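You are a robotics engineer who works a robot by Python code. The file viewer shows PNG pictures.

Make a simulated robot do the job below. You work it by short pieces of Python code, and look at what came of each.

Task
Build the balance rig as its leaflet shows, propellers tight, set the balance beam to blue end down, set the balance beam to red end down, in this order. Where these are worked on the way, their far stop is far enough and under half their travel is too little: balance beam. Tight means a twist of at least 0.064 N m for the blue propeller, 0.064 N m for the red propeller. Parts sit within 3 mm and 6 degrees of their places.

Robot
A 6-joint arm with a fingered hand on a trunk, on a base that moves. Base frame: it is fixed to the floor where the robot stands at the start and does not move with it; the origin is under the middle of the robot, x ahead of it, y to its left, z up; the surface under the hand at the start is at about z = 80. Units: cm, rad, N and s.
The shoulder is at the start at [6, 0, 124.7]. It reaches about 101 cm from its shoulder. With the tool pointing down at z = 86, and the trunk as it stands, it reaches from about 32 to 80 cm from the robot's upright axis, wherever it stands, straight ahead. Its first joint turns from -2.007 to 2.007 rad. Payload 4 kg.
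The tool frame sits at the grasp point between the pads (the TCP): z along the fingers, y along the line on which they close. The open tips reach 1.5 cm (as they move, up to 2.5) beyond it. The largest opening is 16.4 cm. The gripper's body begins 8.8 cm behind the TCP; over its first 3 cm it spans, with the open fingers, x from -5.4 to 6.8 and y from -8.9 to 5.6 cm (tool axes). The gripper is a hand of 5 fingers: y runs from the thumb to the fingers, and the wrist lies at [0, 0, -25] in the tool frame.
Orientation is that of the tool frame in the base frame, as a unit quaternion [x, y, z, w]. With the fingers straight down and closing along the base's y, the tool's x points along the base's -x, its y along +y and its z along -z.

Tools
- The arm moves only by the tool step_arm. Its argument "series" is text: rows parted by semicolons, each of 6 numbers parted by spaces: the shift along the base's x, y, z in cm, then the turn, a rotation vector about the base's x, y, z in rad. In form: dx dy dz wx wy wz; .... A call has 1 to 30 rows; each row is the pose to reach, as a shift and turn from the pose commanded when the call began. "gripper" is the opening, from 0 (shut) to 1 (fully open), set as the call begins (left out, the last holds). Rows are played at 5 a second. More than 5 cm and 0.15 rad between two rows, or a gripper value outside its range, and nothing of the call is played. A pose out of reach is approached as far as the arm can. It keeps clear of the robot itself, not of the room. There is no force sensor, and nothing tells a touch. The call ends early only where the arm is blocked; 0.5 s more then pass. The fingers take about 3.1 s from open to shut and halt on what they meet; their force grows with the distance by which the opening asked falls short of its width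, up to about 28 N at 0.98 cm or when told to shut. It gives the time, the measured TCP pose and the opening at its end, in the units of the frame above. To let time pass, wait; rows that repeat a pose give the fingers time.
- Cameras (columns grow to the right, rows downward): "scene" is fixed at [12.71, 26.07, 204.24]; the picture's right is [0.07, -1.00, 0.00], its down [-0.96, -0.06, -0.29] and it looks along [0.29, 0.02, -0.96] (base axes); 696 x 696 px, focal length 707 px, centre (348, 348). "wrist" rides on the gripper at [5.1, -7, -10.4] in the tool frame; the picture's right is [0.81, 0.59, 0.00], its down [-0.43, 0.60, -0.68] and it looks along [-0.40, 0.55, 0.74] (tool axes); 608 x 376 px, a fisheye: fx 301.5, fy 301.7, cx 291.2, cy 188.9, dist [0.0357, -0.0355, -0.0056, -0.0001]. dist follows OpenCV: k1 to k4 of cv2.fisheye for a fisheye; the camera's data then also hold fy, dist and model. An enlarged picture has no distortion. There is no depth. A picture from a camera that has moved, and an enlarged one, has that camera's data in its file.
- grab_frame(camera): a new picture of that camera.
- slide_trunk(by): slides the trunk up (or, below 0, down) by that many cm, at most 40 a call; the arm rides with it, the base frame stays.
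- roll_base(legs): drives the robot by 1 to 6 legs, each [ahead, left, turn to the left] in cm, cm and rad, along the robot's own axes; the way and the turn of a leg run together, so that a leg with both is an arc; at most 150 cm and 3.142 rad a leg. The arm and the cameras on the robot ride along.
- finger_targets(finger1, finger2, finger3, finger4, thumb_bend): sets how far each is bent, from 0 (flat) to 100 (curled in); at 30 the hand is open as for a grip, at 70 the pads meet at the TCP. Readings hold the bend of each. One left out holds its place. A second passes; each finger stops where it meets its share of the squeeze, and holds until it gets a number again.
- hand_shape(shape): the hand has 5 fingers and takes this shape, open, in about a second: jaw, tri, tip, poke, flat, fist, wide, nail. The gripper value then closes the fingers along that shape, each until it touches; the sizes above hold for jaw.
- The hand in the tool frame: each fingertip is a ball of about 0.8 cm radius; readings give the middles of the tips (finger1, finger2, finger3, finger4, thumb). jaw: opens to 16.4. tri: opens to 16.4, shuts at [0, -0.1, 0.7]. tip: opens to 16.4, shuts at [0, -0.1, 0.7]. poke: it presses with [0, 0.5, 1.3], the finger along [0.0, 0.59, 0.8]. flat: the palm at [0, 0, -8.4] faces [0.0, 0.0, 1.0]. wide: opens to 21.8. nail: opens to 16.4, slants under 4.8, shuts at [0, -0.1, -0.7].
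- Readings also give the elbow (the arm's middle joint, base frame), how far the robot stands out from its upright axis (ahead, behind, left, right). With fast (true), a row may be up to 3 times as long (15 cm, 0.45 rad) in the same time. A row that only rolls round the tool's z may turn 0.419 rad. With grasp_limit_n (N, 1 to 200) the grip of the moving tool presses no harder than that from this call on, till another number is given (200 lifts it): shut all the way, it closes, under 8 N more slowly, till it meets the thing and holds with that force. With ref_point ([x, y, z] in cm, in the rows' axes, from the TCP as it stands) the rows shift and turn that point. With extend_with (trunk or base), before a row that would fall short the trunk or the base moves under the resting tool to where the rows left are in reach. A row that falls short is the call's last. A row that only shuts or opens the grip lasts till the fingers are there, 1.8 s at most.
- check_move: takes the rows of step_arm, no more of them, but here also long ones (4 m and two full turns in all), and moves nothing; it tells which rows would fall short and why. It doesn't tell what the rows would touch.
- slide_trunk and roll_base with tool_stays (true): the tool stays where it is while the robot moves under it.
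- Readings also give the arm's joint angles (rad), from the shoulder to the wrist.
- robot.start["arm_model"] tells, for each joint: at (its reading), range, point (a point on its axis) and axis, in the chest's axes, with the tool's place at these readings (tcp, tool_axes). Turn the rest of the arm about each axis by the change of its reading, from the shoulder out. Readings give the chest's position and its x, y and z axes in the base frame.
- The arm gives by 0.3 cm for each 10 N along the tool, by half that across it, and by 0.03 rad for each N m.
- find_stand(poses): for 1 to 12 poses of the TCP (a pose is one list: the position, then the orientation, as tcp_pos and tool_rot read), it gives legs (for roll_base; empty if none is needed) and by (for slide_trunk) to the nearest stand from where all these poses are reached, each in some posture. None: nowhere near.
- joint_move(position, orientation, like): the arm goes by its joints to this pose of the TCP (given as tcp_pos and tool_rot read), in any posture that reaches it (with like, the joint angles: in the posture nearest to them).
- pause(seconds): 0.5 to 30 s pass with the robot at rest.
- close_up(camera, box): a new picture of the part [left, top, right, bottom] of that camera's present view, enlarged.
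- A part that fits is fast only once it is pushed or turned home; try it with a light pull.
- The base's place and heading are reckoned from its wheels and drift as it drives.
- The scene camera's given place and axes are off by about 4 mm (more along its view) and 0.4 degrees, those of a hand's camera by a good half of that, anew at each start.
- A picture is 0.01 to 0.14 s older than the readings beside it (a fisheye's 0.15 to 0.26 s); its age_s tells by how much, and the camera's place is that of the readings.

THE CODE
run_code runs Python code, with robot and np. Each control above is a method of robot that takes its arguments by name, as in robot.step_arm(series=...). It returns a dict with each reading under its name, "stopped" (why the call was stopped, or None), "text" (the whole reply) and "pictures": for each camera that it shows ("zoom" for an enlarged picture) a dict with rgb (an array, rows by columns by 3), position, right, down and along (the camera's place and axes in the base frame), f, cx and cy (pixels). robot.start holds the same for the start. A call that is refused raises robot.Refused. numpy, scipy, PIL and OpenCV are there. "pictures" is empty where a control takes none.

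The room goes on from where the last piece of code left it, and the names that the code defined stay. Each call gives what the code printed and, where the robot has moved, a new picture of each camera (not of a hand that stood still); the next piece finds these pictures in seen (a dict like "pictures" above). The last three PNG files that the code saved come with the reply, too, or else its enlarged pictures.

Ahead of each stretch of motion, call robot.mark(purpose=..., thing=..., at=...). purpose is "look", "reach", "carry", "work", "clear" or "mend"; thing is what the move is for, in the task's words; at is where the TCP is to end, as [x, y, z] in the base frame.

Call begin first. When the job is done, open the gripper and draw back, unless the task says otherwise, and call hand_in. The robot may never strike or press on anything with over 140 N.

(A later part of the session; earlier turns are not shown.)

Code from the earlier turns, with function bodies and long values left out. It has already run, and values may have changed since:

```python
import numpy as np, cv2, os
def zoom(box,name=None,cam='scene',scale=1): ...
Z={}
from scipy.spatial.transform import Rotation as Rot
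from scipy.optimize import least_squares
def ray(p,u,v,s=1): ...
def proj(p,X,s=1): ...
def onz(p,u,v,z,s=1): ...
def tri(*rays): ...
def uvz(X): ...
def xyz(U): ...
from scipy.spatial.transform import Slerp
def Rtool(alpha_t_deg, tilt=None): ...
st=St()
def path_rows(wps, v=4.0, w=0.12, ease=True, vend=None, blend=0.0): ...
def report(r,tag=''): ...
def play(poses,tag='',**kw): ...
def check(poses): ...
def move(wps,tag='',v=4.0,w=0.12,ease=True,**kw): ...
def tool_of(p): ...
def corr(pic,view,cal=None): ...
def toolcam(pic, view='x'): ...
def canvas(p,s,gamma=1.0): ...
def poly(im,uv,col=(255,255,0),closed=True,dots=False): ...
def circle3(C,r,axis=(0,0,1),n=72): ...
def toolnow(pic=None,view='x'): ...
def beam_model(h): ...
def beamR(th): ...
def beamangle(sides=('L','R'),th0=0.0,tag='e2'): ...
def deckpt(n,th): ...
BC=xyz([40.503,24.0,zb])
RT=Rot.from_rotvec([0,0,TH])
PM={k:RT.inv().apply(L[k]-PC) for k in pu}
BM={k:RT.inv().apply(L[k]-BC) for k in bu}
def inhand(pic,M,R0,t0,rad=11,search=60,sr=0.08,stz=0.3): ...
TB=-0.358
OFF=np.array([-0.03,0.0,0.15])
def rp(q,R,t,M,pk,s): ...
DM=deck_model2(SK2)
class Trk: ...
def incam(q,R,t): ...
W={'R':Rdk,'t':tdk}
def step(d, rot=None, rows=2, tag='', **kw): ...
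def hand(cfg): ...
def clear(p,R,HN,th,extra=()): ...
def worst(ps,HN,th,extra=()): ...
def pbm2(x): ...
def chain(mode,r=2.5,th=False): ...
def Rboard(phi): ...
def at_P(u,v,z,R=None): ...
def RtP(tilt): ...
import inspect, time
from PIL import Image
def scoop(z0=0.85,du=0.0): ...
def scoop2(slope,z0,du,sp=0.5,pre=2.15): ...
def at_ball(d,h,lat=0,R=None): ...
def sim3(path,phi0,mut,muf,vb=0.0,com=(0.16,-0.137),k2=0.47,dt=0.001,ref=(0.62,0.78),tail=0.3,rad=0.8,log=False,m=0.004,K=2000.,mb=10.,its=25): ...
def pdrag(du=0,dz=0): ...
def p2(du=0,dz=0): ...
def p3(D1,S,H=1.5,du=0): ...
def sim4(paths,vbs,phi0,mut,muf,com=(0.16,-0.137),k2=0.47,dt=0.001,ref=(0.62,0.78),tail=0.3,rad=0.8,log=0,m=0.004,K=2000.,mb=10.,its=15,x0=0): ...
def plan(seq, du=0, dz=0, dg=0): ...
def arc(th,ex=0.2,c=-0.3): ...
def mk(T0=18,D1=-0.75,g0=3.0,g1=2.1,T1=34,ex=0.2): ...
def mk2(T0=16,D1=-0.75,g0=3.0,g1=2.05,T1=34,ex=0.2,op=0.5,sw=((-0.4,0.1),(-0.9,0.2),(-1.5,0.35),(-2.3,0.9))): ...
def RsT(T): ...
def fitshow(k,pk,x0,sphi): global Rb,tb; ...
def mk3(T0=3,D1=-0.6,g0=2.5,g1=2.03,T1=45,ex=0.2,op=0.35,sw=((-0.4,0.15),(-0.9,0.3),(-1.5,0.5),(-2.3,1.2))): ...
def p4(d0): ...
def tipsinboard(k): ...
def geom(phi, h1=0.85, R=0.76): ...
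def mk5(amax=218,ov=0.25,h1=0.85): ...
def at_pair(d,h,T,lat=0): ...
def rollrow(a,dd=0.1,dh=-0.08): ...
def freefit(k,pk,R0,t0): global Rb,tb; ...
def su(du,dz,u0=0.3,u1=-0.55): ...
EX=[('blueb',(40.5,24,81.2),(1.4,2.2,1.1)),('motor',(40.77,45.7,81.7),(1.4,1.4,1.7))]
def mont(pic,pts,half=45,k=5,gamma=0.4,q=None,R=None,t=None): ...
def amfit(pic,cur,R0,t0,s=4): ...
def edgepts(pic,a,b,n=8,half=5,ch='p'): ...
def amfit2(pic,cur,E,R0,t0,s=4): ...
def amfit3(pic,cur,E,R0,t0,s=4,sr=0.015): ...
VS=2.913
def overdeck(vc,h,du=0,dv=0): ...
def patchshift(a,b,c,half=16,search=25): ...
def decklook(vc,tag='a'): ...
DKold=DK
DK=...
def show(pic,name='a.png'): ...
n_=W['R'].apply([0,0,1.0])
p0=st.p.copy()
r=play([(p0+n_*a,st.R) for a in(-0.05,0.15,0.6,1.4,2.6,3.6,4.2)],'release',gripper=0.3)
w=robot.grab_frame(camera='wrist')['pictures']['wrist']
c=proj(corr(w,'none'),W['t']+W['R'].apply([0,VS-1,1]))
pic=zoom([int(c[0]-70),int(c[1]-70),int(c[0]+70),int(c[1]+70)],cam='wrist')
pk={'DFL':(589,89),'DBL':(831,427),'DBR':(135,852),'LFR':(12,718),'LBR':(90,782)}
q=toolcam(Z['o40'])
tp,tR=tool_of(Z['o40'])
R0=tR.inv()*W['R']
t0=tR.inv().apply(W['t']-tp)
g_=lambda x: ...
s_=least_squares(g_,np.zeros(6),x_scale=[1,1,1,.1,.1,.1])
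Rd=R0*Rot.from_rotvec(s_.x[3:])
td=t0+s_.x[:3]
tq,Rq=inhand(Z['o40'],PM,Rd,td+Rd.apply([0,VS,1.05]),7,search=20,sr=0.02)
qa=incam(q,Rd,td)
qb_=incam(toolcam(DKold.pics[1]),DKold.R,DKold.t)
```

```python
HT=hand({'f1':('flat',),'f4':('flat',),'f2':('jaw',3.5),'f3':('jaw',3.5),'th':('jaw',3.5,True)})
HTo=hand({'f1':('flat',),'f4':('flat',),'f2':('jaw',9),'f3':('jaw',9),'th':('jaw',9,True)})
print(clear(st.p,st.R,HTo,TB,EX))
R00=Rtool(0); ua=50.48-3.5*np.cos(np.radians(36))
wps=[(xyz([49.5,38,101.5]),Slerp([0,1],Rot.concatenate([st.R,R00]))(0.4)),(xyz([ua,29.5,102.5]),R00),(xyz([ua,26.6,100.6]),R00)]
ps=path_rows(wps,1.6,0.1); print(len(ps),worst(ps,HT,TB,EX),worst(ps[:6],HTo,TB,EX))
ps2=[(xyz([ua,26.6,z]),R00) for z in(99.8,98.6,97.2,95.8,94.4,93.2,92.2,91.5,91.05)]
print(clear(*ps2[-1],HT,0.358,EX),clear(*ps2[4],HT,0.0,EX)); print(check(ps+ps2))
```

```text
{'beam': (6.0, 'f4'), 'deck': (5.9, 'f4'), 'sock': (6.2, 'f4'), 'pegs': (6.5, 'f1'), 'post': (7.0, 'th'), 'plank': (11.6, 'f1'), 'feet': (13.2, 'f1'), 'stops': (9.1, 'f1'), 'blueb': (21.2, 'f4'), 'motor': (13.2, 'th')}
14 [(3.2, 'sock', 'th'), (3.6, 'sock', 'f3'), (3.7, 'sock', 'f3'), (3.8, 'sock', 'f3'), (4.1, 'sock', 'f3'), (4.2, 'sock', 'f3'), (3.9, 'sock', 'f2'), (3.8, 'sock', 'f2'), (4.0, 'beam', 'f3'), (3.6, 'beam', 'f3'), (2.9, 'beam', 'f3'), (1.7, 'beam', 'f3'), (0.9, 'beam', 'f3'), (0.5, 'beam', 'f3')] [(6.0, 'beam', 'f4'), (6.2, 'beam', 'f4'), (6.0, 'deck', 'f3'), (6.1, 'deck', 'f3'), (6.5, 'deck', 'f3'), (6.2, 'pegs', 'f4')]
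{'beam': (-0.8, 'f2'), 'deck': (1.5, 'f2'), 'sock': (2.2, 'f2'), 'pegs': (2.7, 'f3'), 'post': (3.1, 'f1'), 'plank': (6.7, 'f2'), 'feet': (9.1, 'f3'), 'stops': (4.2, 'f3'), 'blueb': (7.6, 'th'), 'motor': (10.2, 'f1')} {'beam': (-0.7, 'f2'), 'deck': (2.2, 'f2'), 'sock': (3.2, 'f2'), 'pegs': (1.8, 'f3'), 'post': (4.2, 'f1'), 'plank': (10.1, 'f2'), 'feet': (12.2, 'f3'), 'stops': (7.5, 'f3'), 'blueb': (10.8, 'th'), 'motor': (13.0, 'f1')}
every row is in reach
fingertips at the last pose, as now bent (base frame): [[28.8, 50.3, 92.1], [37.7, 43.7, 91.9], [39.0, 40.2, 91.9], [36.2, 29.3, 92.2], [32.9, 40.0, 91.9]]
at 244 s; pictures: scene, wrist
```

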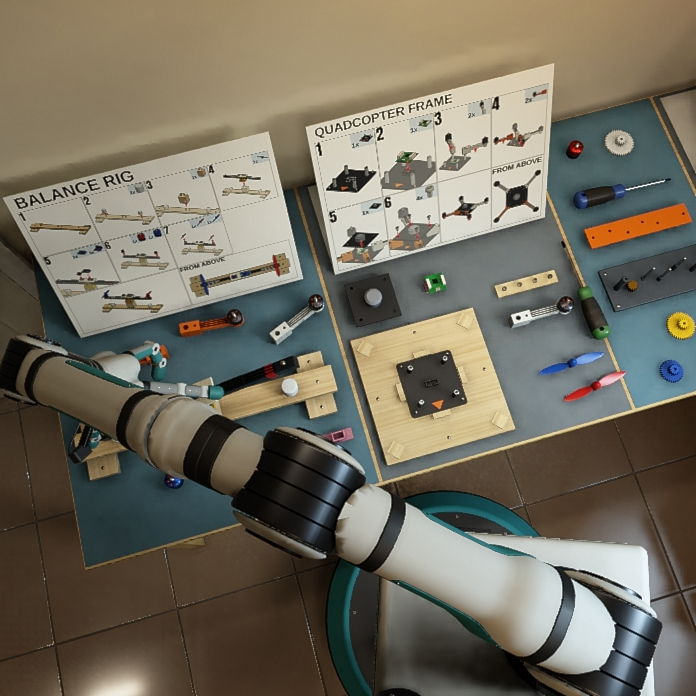

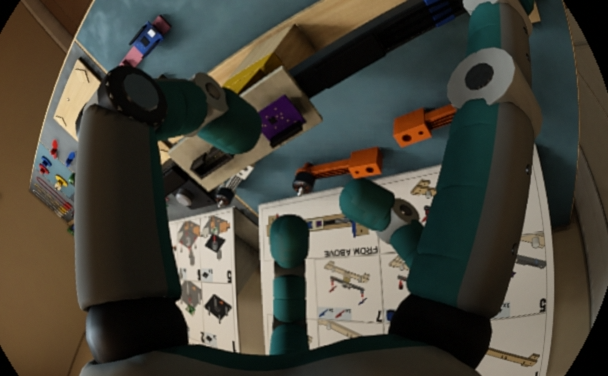

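```python
robot.mark(purpose='reach',thing='balance beam',at=list(map(float,ps[-1][0])))
r=robot.hand_shape(shape='tri')
r=play(ps,'over red',gripper=0.33); print(r['fingertips'])
T_=np.array(r['fingertips']); tp,tR=toolnow(None,'none'); print(uvz(tp+tR.apply(T_[[1,2]])))
if abs(uvz(tp+tR.apply(T_[1]))[0]-50.48)<0.4:
    robot.mark(purpose='work',thing='balance beam',at=list(map(float,ps2[-1][0])))
    r=play(ps2,'press red'); print(r['fingertips'])
    beamangle(('L',),0.358,'e5')
```

```text
over red t 247.8 stopped None uvz [ 47.571  26.658 100.89 ] err(uvz) [-0.078  0.058  0.29 ] rot err [-0.002 -0.001  0.003] open 5.48
[[11.34, -3.65, -1.13], [1.96, 2.79, 0.67], [-2.15, 2.78, 0.56], [-11.26, -3.78, -1.12], [-0.01, -3.48, 0.55]]
[[ 50.349  28.645  99.972]
 [ 50.34   24.535 100.085]]
press red t 250.1 stopped None uvz [48.007 26.81  91.86 ] err(uvz) [0.359 0.21  0.81 ] rot err [ 0.009 -0.016  0.001] open 5.53
[[11.34, -3.65, -1.13], [1.48, 2.48, 0.28], [-2.15, 2.78, 0.56], [-11.26, -3.78, -1.12], [-0.01, -3.48, 0.55]]
at 250 s; pictures: scene, wrist, e5L.png
```

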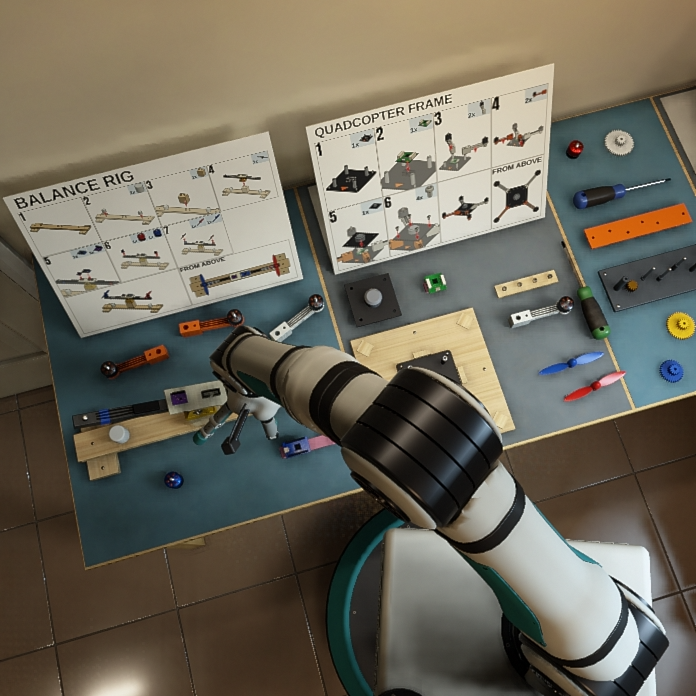

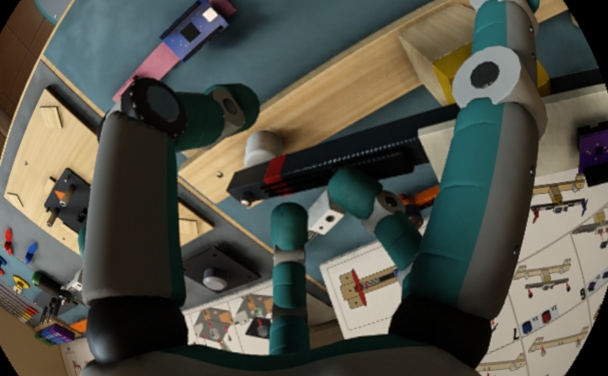

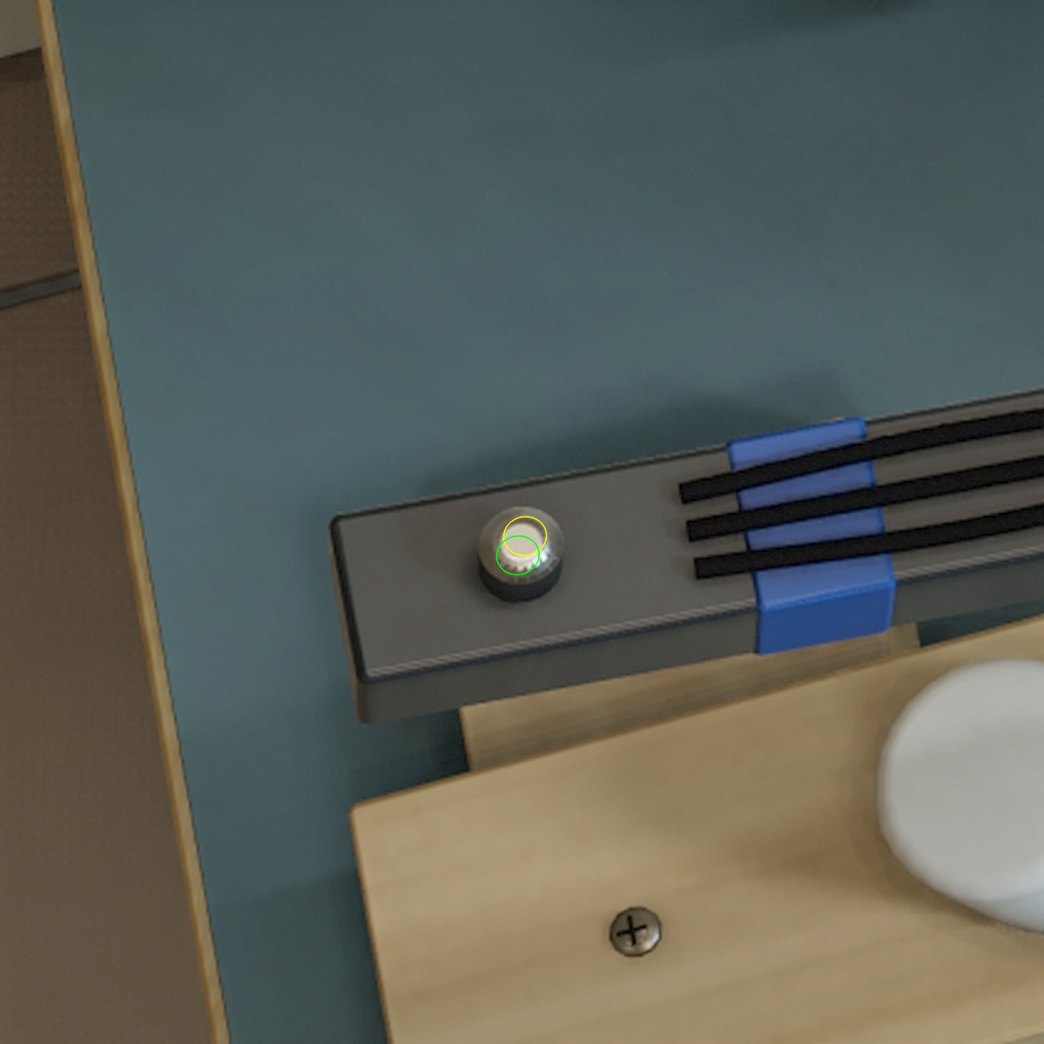

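```python
TR=0.355
bu=uvz(BC); wps=[(xyz([47.3,26.4,92.8]),R00),(xyz([43.2,24.8,92.0]),R00),(xyz([bu[0]+0.3,bu[1],87.0]),R00),(xyz([bu[0]+0.22,bu[1],84.3]),R00)]
ps=path_rows(wps,2.5,0.1); print(worst(ps,HT,TR,EX))
robot.mark(purpose='reach',thing='blue board',at=list(map(float,xyz([bu[0]+0.22,bu[1],82.5]))))
r=play(ps,'hover blue',gripper=0.35); print(r['fingertips'])
w=robot.grab_frame(camera='wrist')['pictures']['wrist']; c=proj(corr(w,'none'),BC)
pic=zoom([int(c[0]-55),int(c[1]-55),int(c[0]+55),int(c[1]+55)],cam='wrist'); Z['k1']=pic
tp,tR=tool_of(pic); tH,RH=inhand(pic,BM,tR.inv()*RT,tR.inv().apply(BC-tp),8,search=40,sr=0.03)
print(uvz(tp+tR.apply(tH)),(RT.inv()*tR*RH).as_rotvec())
Image.fromarray(canvas(pic,1.5,0.55)).save('a_raw.png')
```

```text
[(0.1, 'beam', 'f2'), (0.9, 'beam', 'f2'), (1.7, 'beam', 'f2'), (2.1, 'beam', 'f2'), (2.5, 'beam', 'f2'), (2.9, 'beam', 'f2'), (1.8, 'blueb', 'f2'), (1.3, 'blueb', 'f2')]
hover blue t 252.1 stopped None uvz [40.54  24.122 84.43 ] err(uvz) [-0.183  0.122  0.13 ] rot err [-0.003  0.     0.003] open 5.78
[[11.34, -3.65, -1.13], [2.23, 3.01, 0.71], [-2.2, 2.92, 0.62], [-11.26, -3.78, -1.12], [0.02, -3.68, 0.61]]
inhand n 6 shift [-0.014  0.024 -0.022] rot [-0.001  0.003 -0.004] res 0.1 sd [0.005 0.004 0.01  0.002 0.002 0.001]
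[40.489 24.024 81.417] [-0.001  0.003 -0.004]
at 252 s; pictures: scene, wrist, a_raw.png
```

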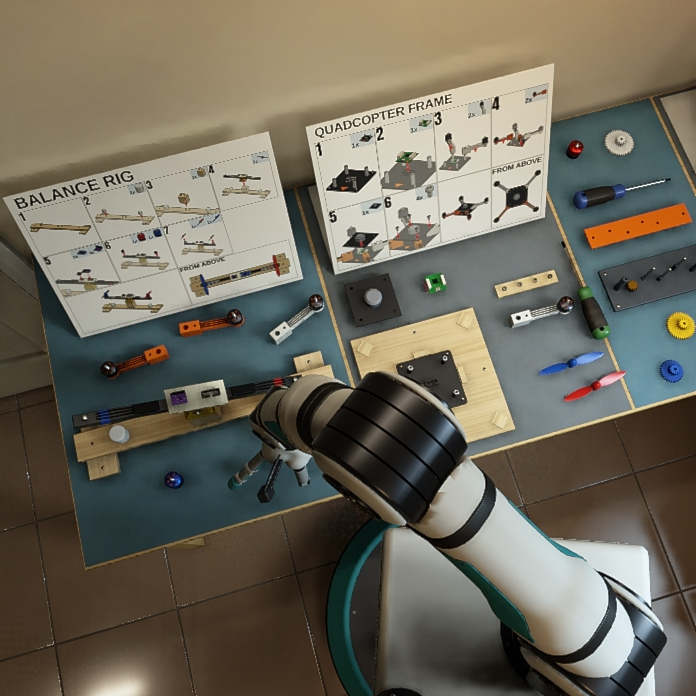

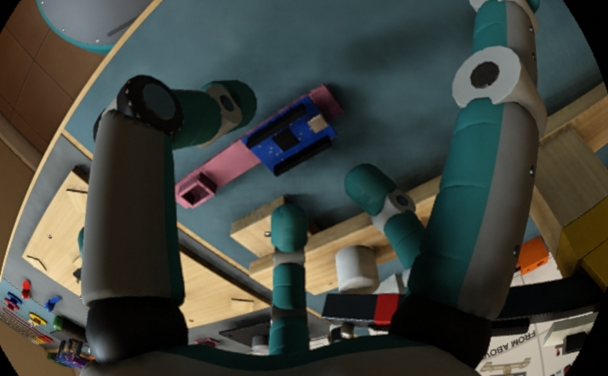

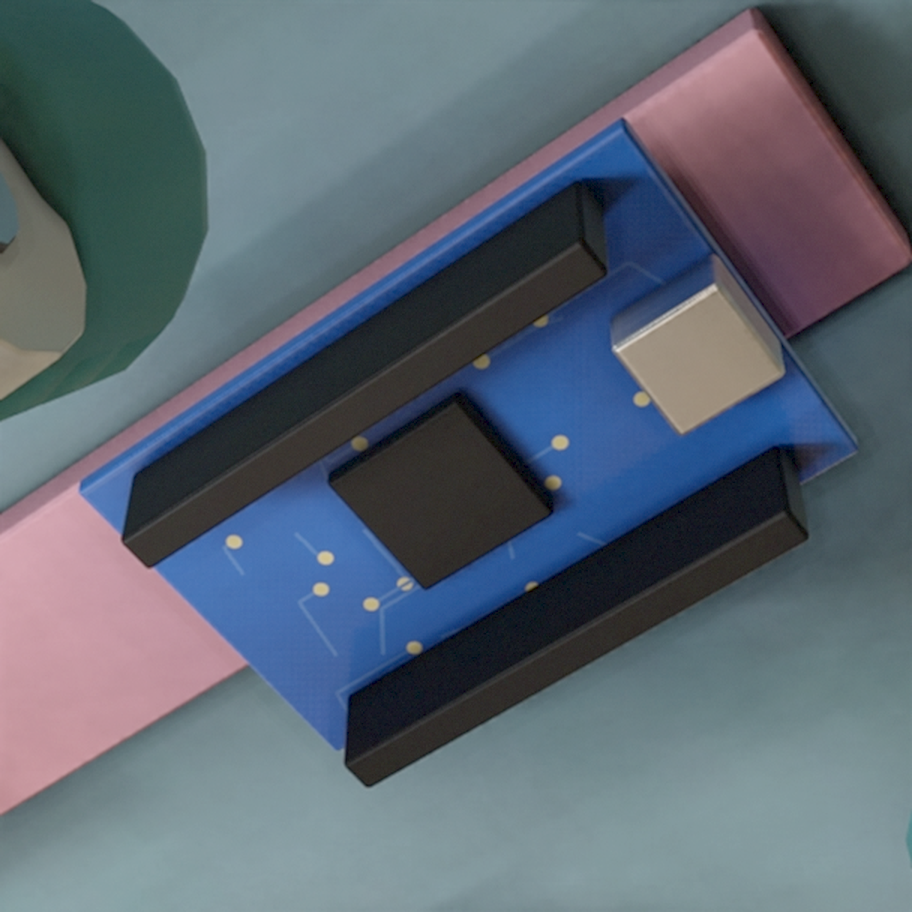

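```python
qb=incam(toolcam(Z['k1']),RH,tH)
for n,uv,z in(('AL',(623,126),0),('DL',(858,452),0),('AR',(80,490),0),('DR',(340,750),0),('hdr front foot',(582,181),0),('hdr rear foot',(782,446),0),('hdr front top',(582,240),0.78),('rear top',(808,537),0.78),('rear top R',(369,787),0.78)): print(n,onz(qb,*uv,z,1.5).round(2))
RBb=tR*RH
pg=xyz([40.49+0.22+0.1,24.02-0.08,82.37])
r=move([(pg,R00)],'down',v=0.8)
pic=zoom([245,95,355,205],cam='wrist'); tp,tR=tool_of(pic); tH,RH=inhand(pic,BM,tR.inv()*RBb,tR.inv().apply(BC-tp),9,search=40,sr=0.03); print(tH)
if np.abs(tH-[0,-0.22,1.1]).max()<0.25:
    r=play([(pg,R00)],'close',gripper=0); print(r['fingertips'])
    r=robot.finger_targets(finger1=0,finger4=0); report(r); print(r['fingertips'])
    pic=zoom([245,95,355,205],cam='wrist'); tH,RH=inhand(pic,BM,RH,tH,9,search=50,sr=0.05); print(tH)
    for n,T_ in zip(('f1','f2','f3','f4','th'),st.last['fingertips']): print(n,RH.inv().apply(np.array(T_)-tH).round(2))
Z['k2']=pic; Image.fromarray(canvas(pic,1.5,0.55)).save('a_raw.png')
```

```text
AL [-1.41  2.19  0.  ]
DL [1.39 2.19 0.  ]
AR [-1.39 -2.16 -0.  ]
DR [ 1.4  -2.14  0.  ]
hdr front foot [-1.26  1.79  0.  ]
hdr rear foot [1.05 1.81 0.  ]
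hdr front top [-1.3   1.79  0.78]
rear top [1.26 1.79 0.78]
rear top R [ 1.29 -1.76  0.78]
down t 253.4 stopped None uvz [40.732 23.916 82.49 ] err(uvz) [-0.078 -0.024  0.12 ] rot err [-0.003  0.     0.003] open 5.78
inhand n 6 shift [-0.051  0.045  0.108] rot [-0.001  0.     0.001] res 0.06 sd [0.005 0.004 0.008 0.002 0.001 0.001]
[ 0.069 -0.206  1.076]
close t 255.1 stopped None uvz [40.738 23.903 82.47 ] err(uvz) [-0.072 -0.037  0.1  ] rot err [-0.003  0.     0.003] open 2.89
[[10.99, -3.56, -0.75], [1.15, 1.66, 0.52], [-1.01, 1.7, 0.46], [-10.92, -3.58, -0.73], [0.02, -1.89, 0.49]]
 t 256.0 stopped None uvz [40.729 23.906 82.48 ] err(uvz) [-0.081 -0.034  0.11 ] rot err [-0.003  0.     0.003] open 9.82
[[11.05, -3.61, -1.04], [1.15, 1.66, 0.52], [-1.03, 1.67, 0.45], [-11.02, -3.61, -1.03], [0.02, -1.89, 0.49]]
inhand n 6 shift [0.011 0.037 0.203] rot [0.    0.012 0.001] res 0.05 sd [0.005 0.003 0.008 0.001 0.001 0.001]
[ 0.106 -0.194  0.873]
f1 [-3.49 10.93  1.84]
f2 [1.84 1.05 0.38]
f3 [ 1.86 -1.13  0.46]
f4 [ -3.41 -11.14   1.86]
th [-1.7  -0.09  0.35]
at 256 s; pictures: scene, wrist, a_raw.png
```

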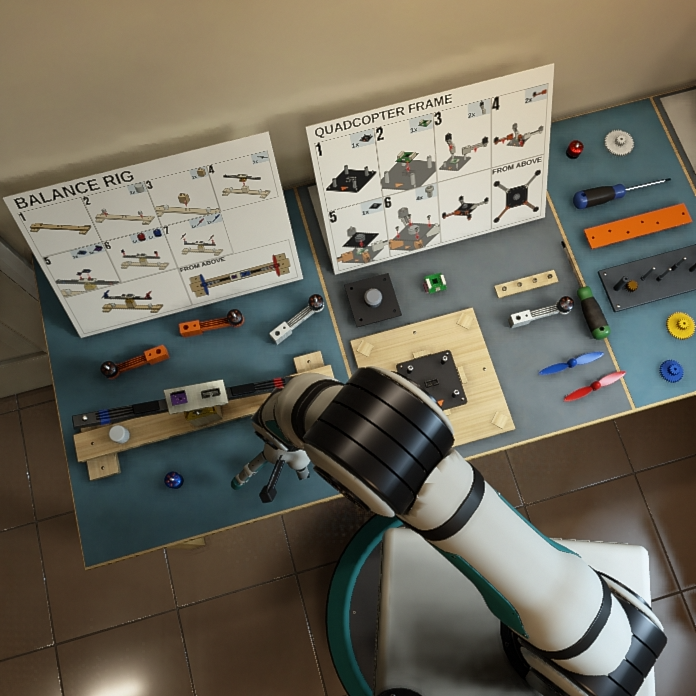

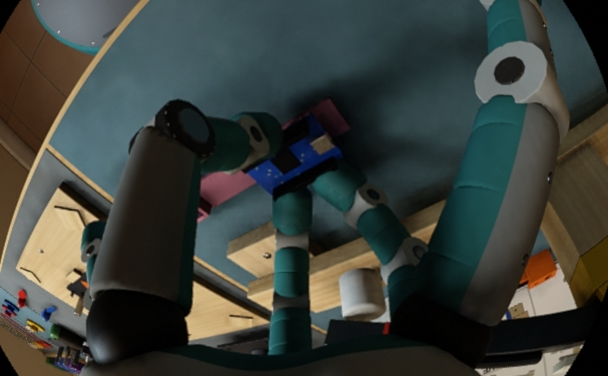

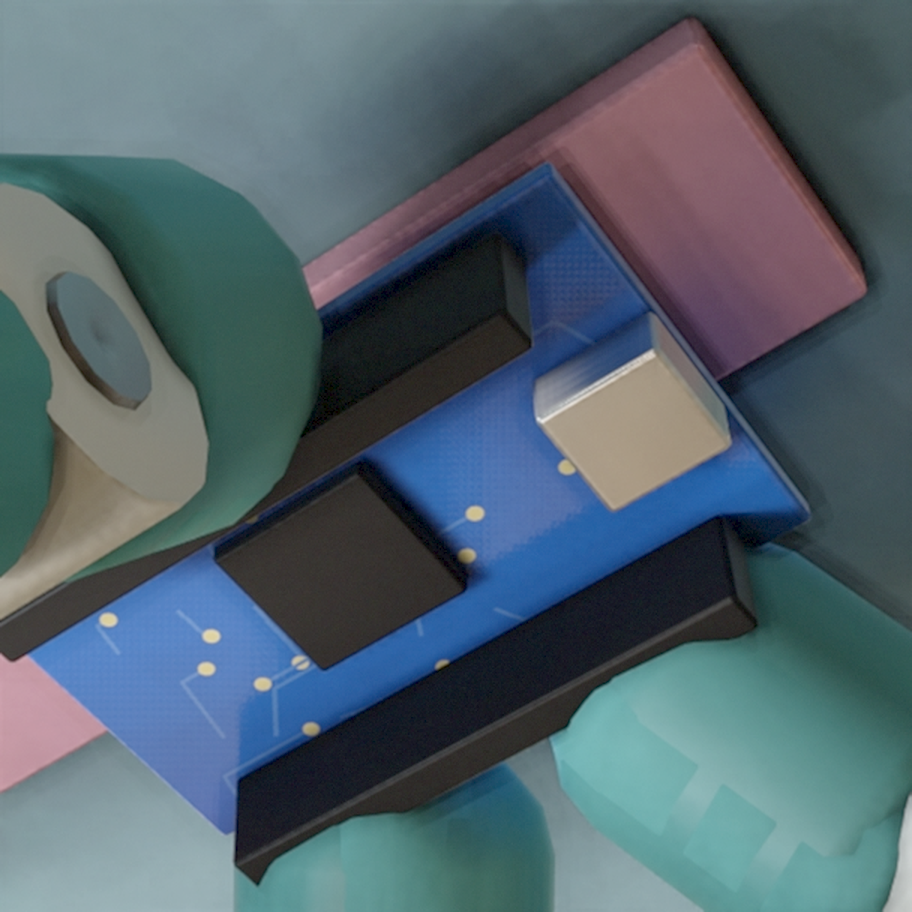

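```python
import inspect
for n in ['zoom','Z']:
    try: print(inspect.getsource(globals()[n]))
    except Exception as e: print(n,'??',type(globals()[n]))
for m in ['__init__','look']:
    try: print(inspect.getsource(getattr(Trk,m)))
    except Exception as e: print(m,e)
print([k for k in dir(Trk) if not k.startswith('__')])
print({k:(type(v)) for k,v in DK.__dict__.items()})
print(DM); print(PM); print(BM); print(OFF,TR,TB,W)
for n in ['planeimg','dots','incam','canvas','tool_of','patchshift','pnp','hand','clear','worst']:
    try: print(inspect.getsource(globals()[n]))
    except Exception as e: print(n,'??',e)
a=robot.grab_frame(camera='scene')['pictures']['scene']; Image.fromarray(a['rgb']).save('a.png')
b=robot.grab_frame(camera='wrist')['pictures']['wrist']; Image.fromarray(b['rgb']).save('b.png')
```

```text
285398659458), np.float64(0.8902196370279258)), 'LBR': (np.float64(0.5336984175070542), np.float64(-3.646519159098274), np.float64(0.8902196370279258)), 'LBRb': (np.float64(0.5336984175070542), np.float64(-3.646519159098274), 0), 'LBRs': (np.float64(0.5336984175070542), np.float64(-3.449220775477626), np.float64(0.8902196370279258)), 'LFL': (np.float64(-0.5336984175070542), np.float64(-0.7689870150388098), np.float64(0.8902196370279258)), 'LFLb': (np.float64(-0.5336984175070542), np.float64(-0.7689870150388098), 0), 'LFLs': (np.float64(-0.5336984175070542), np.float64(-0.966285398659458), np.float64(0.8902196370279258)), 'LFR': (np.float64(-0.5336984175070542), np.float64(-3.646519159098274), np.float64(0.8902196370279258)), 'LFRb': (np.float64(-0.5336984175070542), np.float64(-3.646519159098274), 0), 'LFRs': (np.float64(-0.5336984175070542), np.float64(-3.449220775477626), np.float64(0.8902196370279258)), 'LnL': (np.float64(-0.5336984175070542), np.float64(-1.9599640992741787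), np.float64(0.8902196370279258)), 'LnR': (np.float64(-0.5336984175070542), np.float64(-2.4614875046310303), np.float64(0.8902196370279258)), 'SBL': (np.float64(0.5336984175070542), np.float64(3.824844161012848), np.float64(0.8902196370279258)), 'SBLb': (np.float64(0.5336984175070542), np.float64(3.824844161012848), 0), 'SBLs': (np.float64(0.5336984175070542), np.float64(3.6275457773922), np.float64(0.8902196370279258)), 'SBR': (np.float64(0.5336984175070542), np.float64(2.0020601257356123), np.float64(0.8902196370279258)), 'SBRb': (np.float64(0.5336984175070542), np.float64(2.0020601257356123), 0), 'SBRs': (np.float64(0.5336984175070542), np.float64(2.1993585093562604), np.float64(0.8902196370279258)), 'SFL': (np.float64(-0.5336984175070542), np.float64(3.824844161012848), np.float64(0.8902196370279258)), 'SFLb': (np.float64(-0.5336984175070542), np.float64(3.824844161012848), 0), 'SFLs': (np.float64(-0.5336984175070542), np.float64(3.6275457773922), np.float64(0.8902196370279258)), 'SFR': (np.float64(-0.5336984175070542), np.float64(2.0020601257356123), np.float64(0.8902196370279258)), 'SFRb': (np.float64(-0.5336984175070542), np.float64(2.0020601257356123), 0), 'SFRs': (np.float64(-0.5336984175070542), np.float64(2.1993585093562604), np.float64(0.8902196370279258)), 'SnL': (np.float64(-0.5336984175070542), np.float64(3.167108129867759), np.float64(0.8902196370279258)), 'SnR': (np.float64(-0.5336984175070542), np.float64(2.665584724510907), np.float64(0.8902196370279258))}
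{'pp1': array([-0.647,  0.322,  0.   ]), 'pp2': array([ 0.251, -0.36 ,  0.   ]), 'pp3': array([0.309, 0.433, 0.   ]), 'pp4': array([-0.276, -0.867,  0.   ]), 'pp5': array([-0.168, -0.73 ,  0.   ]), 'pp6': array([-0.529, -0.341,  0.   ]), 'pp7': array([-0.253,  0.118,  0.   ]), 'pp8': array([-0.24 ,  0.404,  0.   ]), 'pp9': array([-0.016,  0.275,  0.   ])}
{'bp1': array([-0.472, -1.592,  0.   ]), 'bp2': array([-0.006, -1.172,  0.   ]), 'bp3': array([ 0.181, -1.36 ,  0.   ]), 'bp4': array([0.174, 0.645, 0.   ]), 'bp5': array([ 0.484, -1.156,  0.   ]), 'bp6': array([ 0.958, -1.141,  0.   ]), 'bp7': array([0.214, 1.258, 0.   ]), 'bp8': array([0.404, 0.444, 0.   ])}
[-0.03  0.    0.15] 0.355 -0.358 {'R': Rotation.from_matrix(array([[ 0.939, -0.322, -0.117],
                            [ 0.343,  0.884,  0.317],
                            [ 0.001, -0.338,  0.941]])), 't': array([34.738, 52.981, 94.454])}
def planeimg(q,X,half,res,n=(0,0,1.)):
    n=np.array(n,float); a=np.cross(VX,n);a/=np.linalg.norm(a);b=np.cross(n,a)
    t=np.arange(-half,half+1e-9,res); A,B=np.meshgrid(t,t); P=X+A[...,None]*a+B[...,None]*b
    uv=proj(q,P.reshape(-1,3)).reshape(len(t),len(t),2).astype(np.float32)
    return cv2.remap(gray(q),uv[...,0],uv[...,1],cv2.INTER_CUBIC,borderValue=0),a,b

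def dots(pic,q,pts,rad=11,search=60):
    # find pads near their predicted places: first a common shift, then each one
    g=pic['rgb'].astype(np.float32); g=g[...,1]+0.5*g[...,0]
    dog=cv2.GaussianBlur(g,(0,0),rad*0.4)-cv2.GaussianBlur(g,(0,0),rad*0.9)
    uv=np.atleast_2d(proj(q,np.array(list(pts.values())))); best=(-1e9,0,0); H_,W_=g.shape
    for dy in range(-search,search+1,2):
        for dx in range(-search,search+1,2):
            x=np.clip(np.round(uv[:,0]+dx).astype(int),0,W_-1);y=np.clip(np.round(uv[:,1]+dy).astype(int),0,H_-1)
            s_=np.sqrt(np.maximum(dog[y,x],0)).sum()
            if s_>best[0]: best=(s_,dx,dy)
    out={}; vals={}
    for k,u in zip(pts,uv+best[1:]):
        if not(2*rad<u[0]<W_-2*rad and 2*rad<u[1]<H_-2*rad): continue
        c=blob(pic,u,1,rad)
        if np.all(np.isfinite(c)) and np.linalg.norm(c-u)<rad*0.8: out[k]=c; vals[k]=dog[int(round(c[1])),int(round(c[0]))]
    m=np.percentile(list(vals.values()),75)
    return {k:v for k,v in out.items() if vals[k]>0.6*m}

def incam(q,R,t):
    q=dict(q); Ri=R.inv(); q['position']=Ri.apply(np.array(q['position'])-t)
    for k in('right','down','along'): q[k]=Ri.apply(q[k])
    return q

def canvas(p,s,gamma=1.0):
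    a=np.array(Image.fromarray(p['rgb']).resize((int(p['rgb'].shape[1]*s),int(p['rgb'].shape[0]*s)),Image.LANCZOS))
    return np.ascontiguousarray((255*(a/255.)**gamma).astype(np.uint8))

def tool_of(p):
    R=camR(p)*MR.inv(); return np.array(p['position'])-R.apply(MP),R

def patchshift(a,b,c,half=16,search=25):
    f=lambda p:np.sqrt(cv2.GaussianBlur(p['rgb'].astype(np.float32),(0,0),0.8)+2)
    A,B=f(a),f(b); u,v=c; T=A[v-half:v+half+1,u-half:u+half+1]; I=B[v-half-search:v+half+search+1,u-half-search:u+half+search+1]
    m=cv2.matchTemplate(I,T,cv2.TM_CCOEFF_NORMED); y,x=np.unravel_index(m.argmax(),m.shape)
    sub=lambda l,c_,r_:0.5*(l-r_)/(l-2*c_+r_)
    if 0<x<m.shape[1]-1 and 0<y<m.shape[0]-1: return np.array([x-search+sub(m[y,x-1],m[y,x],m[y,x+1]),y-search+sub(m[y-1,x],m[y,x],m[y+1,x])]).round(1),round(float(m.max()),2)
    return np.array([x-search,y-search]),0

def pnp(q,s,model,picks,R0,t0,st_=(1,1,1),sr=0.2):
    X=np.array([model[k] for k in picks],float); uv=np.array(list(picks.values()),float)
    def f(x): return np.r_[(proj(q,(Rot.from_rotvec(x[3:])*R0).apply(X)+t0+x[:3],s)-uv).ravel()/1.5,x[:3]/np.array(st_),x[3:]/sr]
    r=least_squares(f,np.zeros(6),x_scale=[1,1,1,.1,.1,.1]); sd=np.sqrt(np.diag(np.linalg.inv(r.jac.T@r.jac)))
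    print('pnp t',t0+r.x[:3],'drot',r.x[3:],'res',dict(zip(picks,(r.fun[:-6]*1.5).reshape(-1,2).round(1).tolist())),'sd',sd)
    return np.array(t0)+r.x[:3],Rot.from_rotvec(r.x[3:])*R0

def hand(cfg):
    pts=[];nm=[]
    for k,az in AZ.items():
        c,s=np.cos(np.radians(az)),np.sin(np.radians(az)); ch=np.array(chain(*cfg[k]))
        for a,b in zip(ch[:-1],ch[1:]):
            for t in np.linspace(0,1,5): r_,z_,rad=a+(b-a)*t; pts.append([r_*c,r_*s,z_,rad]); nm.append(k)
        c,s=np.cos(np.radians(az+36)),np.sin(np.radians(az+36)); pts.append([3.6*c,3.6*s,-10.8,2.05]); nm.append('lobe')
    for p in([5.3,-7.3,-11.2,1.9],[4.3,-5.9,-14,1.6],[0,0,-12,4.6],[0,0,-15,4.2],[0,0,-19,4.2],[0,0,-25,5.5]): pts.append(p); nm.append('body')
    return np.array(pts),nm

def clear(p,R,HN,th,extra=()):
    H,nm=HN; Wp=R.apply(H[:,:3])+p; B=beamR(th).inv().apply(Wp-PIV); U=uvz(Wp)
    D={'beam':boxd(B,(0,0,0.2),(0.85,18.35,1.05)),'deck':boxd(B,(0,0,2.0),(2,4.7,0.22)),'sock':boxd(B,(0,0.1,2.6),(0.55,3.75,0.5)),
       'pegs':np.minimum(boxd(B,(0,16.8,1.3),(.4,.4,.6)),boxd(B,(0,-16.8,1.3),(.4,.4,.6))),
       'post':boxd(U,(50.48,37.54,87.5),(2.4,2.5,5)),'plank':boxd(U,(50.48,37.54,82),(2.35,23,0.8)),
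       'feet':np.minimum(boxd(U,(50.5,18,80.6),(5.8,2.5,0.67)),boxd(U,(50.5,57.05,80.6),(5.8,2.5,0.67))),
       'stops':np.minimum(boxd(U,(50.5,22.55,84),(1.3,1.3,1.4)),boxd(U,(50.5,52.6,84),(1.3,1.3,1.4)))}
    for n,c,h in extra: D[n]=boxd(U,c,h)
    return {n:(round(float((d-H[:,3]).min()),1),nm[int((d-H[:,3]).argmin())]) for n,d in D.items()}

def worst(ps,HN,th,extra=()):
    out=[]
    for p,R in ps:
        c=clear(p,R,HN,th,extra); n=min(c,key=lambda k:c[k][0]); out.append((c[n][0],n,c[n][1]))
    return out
at 256 s; pictures: a.png, b.png
```

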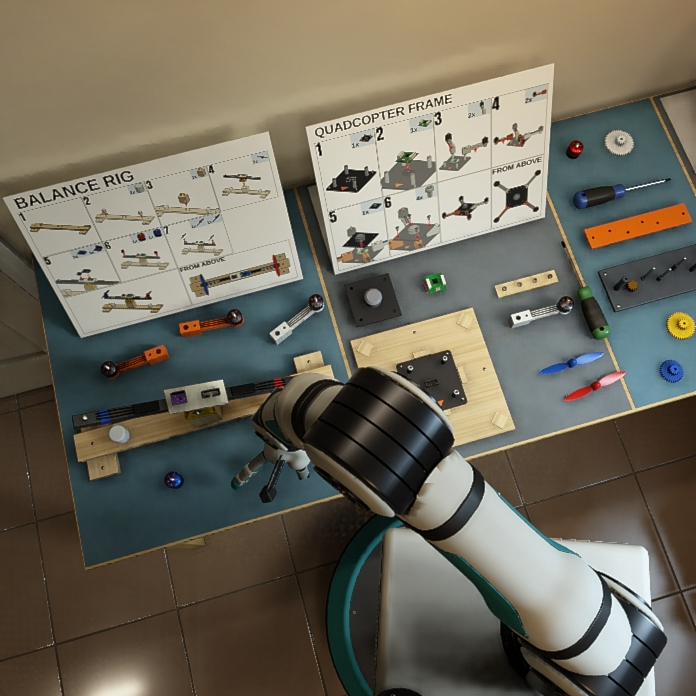

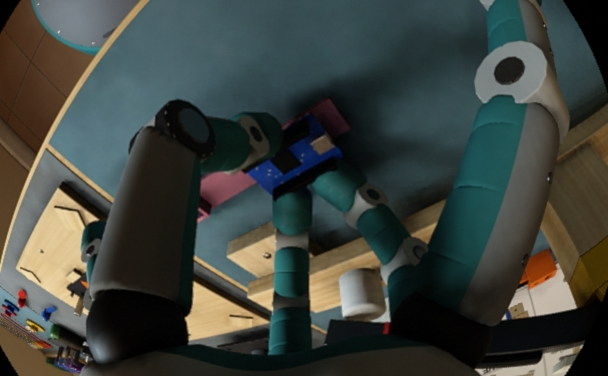

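```python
print({k:(type(v)) for k,v in DK.__dict__.items()})
print({k:np.round(np.array(v,float),3).tolist() for k,v in DM.items() if k[0] in 'DL'})
print(tH,RH.as_rotvec(),(st.R*RH).as_matrix())
```

```text
{'items': <class 'list'>, 'R0': <class 'scipy.spatial.transform._rotation.Rotation'>, 't0': <class 'numpy.ndarray'>, 'R': <class 'scipy.spatial.transform._rotation.Rotation'>, 't': <class 'numpy.ndarray'>, 'pics': <class 'list'>}
{'DBR': [1.982, -4.701, 0.0], 'DFR': [-1.982, -4.701, 0.0], 'DFL': [-1.982, 4.701, 0.0], 'DBL': [1.982, 4.701, 0.0], 'LBL': [0.534, -0.769, 0.89], 'LBLb': [0.534, -0.769, 0.0], 'LBLs': [0.534, -0.966, 0.89], 'LBR': [0.534, -3.647, 0.89], 'LBRb': [0.534, -3.647, 0.0], 'LBRs': [0.534, -3.449, 0.89], 'LFL': [-0.534, -0.769, 0.89], 'LFLb': [-0.534, -0.769, 0.0], 'LFLs': [-0.534, -0.966, 0.89], 'LFR': [-0.534, -3.647, 0.89], 'LFRb': [-0.534, -3.647, 0.0], 'LFRs': [-0.534, -3.449, 0.89], 'LnL': [-0.534, -1.96, 0.89], 'LnR': [-0.534, -2.461, 0.89]}
[ 0.106 -0.194  0.873] [-2.208 -2.216 -0.018] [[ 0.943 -0.332  0.017]
 [ 0.332  0.943  0.005]
 [-0.018  0.001  1.   ]]
at 256 s; pictures: none, as the robot has not moved
```

```python
print([list(M) for _,M in DK.items])
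W['R']=beamR(TR); W['t']=deckpt([0,0,0],TR)+xyz([0.04,-0.07,0.10])
pg,Rg=overdeck(-2.208,1.05)
robot.mark(purpose='carry',thing='blue board',at=[float(x) for x in pg])
r=play([(st.p+[0,0,z],st.R) for z in (0.3,0.8,1.5,2.3,3.0)],'lift')
pic=zoom([245,95,355,205],cam='wrist'); t_,R_=inhand(pic,BM,RH,tH,9); print(t_,tH)
Image.fromarray(canvas(pic,1.0,0.55)).save('a.png')
```

```text
[['LBL', 'LFL', 'DBR'], ['DFL', 'DBL', 'SFLb', 'SBLb', 'SFL', 'SBL']]
lift t 257.4 stopped None uvz [40.571 23.91  85.44 ] err(uvz) [-0.239 -0.03   0.07 ] rot err [-0.003  0.     0.003] open 9.82
inhand n 6 shift [ 0.002 -0.004 -0.006] rot [ 0.001  0.001 -0.002] res 0.14 sd [0.005 0.003 0.008 0.001 0.001 0.001]
[ 0.102 -0.191  0.879] [ 0.106 -0.194  0.873]
at 257 s; pictures: scene, wrist, a.png
```

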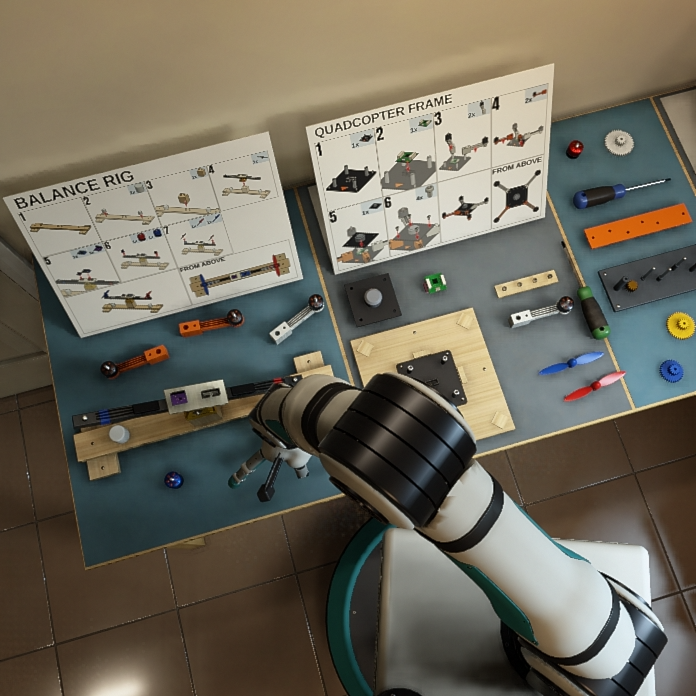

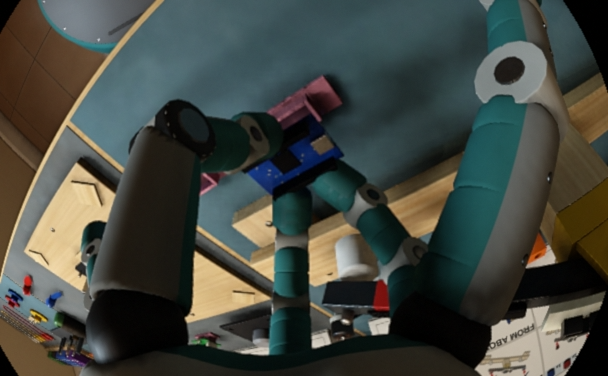

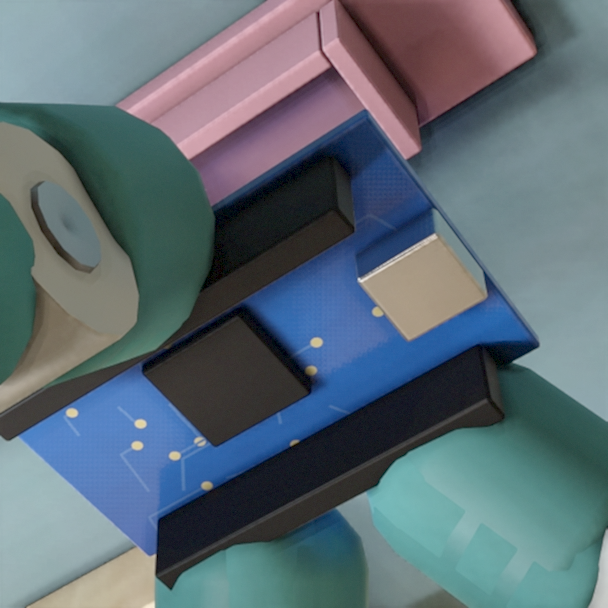

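```python
tH,RH=t_,R_
p1,R1=overdeck(-2.208,3.6); p0,_=overdeck(-2.208,5.5,du=-2.0)
print(uvz(p1),uvz(p0),uvz(st.p))
Rm=Slerp([0,1],Rot.concatenate([st.R,R1]))
wps=[(xyz([41.2,25.5,93]),Rm(0.3)),(xyz([44,30,98.8]),Rm(0.7)),(p0,R1),(p1,R1)]
ps=path_rows(wps,3.0,0.1)
print(len(ps),check(ps)); print(worst(ps,HT,TR))
print({k:v for k,v in st.last.items() if k not in('pictures','text')})
```

```text
[50.732 32.992 97.704] [48.733 32.329 99.486] [40.81 23.94 85.37]
10 every row is in reach
fingertips at the last pose, as now bent (base frame): [[29.8, 56.4, 102.6], [37.8, 49.8, 97.8], [38.5, 48.0, 97.1], [36.9, 36.9, 95.0], [34.8, 47.6, 97.4]]
[(2.8, 'beam', 'f2'), (3.2, 'beam', 'f2'), (3.8, 'beam', 'f2'), (3.6, 'deck', 'f2'), (3.9, 'deck', 'f2'), (4.7, 'sock', 'f2'), (4.0, 'sock', 'f2'), (4.0, 'sock', 'f2'), (3.2, 'sock', 'f2'), (3.0, 'sock', 'f2')]
{'stopped': None, 'time': 257.4, 'tcp_pos': [30.18, 36.15, 85.44], 'tool_rot': [0.575, 0.818, -0.001, 0.001], 'opening': 9.82, 'shape': 'fingers', 'bend': [5.0, 65.0, 65.0, 9.0, 63.0], 'fingertips': [[11.05, -3.61, -1.04], [1.15, 1.66, 0.52], [-1.03, 1.67, 0.45], [-11.02, -3.61, -1.03], [0.02, -1.89, 0.49]], 'joint angles': [-0.981, 0.752, 0.0, 2.072, -0.007, 0.316, 0.642], 'elbow': [21.15, 22.25, 147.57], "joints allow a turn about the tool's z of": [2.269, -3.665], 'trunk travel left (down, up)': [-77.5, 21.5], 'robot x, y, heading': [-0.07, 0.05, 0.0], 'stands out': [36.6, 30.8, 46.7, 30.8], 'chest position': [0.12, 0.31, 124.7], 'chest axes': [[1.0, 0.0, -0.0007], [0.0, 1.0, -0.0024], [0.0007, 0.0024, 1.0]]}
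at 257 s; pictures: scene, wrist
```

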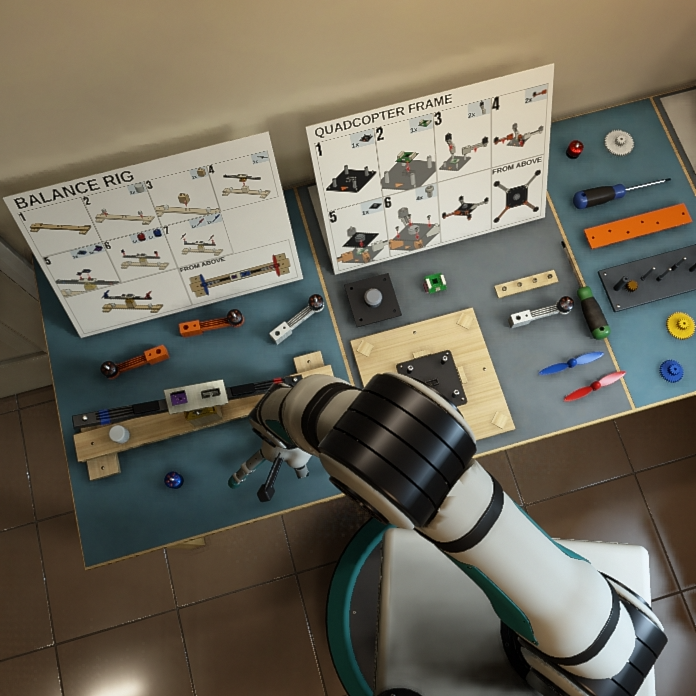

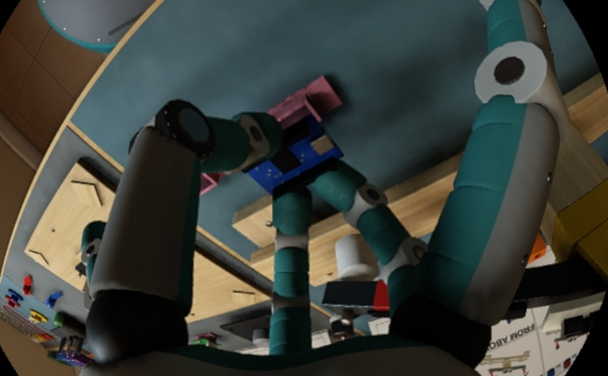

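```python
r=play(path_rows(wps,2.6,0.09),'hover')
pic=zoom([245,95,355,205],cam='wrist'); t_,R_=inhand(pic,BM,RH,tH,9); print(t_,tH)
pic2=zoom([220,60,420,260],cam='wrist'); tp,tR=tool_of(pic2)
q=incam(toolcam(pic2),tR.inv()*W['R'],tR.inv().apply(W['t']-tp))
im=canvas(pic2,1.6,0.55)
for g_ in(['DBR','DFR','DFL','DBL'],['LBR','LFR','LFL','LBL'],['SBR','SFR','SFL','SBL']): poly(im,proj(q,np.array([DM[n] for n in g_],float),1.6))
for k,v in PM.items(): poly(im,proj(q,circle3(v+[0,2.913,1.05],0.05,[0,0,1.]),1.6))
Image.fromarray(im).save('a.png')
```

```text
hover t 260.3 stopped None uvz [50.59  32.949 97.84 ] err(uvz) [-0.142 -0.043  0.136] rot err [-0.002 -0.001 -0.001] open 9.82
inhand n 7 shift [-0.003 -0.012 -0.002] rot [ 0.003 -0.002 -0.004] res 0.24 sd [0.005 0.003 0.007 0.001 0.001 0.001]
[ 0.089 -0.195  0.881] [ 0.102 -0.191  0.879]
at 260 s; pictures: scene, wrist, a.png
```

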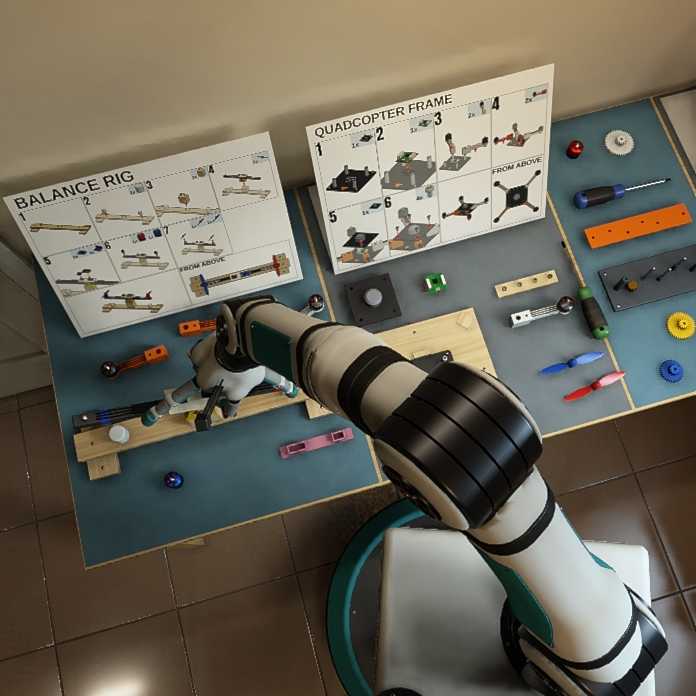

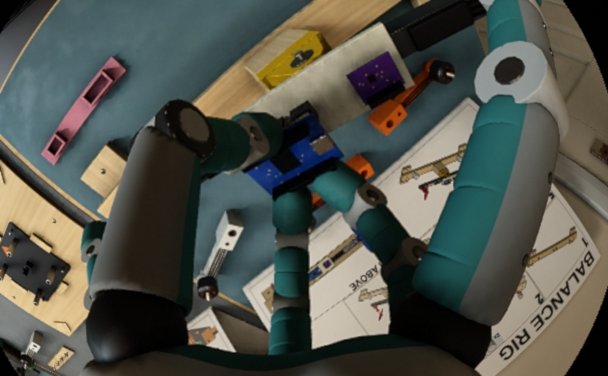

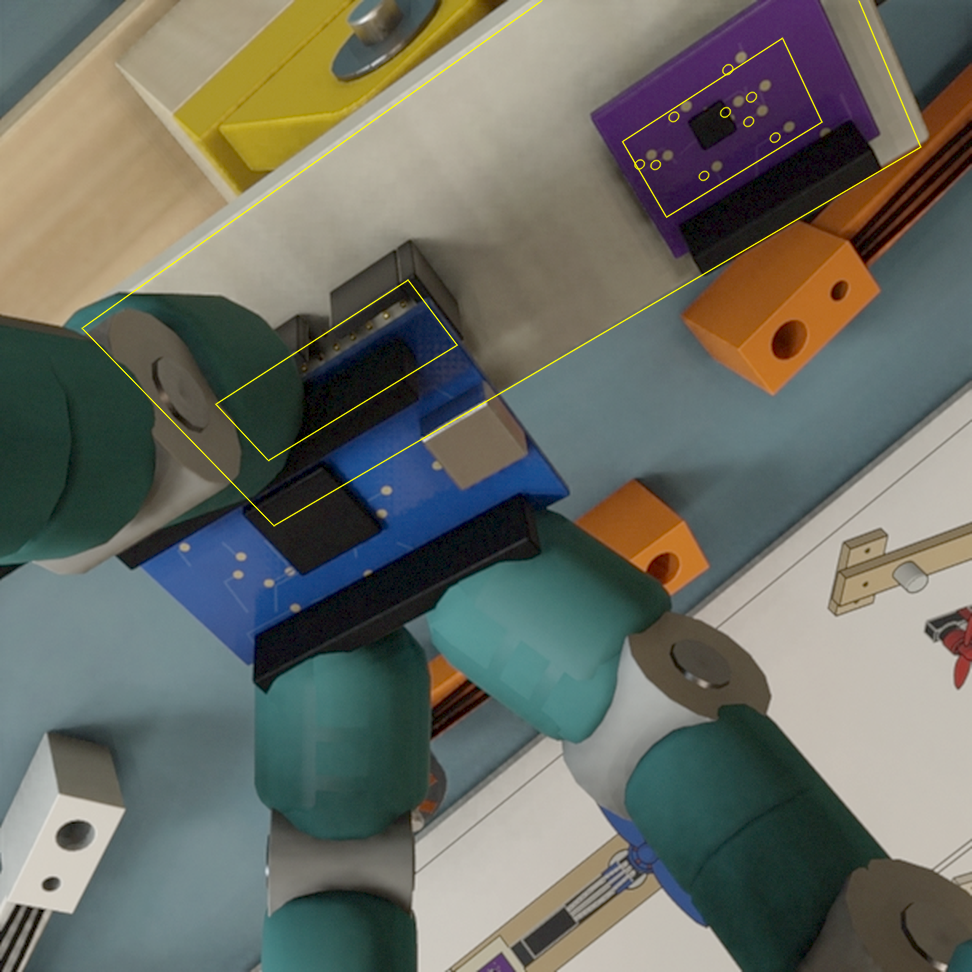

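```python
tH,RH=t_,R_
Z['bA']=zoom([265,80,335,150],cam='wrist'); Z['bB']=zoom([340,15,425,100],cam='wrist')
for k,nm in(('bA','a'),('bB','b')):
    tp,tR=tool_of(Z[k]); q=incam(toolcam(Z[k]),tR.inv()*W['R'],tR.inv().apply(W['t']-tp))
    im=canvas(Z[k],1.6,0.5)
    Image.fromarray(im).save(nm+'.png')
    print({n:proj(q,np.array(DM[n],float),1.6).round(0).tolist() for n in ['DFL','DBL','LFL','LFLb','LBL','LBLb','LnL','LnR']})
Rg,tg=tR.inv()*W['R'],tR.inv().apply(W['t']-tp)
R,t=DK.look(Rg,tg)
```

```text
{'DFL': [1610.0, -824.0], 'DBL': [1982.0, 57.0], 'LFL': [571.0, 423.0], 'LFLb': [560.0, 323.0], 'LBL': [706.0, 603.0], 'LBLb': [691.0, 499.0], 'LnL': [342.0, 571.0], 'LnR': [250.0, 630.0]}
{'DFL': [458.0, 203.0], 'DBL': [712.0, 806.0], 'LFL': [-253.0, 1057.0], 'LFLb': [-261.0, 988.0], 'LBL': [-161.0, 1179.0], 'LBLb': [-171.0, 1109.0], 'LnL': [-410.0, 1158.0], 'LnR': [-473.0, 1198.0]}
trk {'SFLb': 0.0} shift [-0.431  0.246 -0.123] rot [-0. -0.  0.]
at 260 s; pictures: a.png, b.png
```

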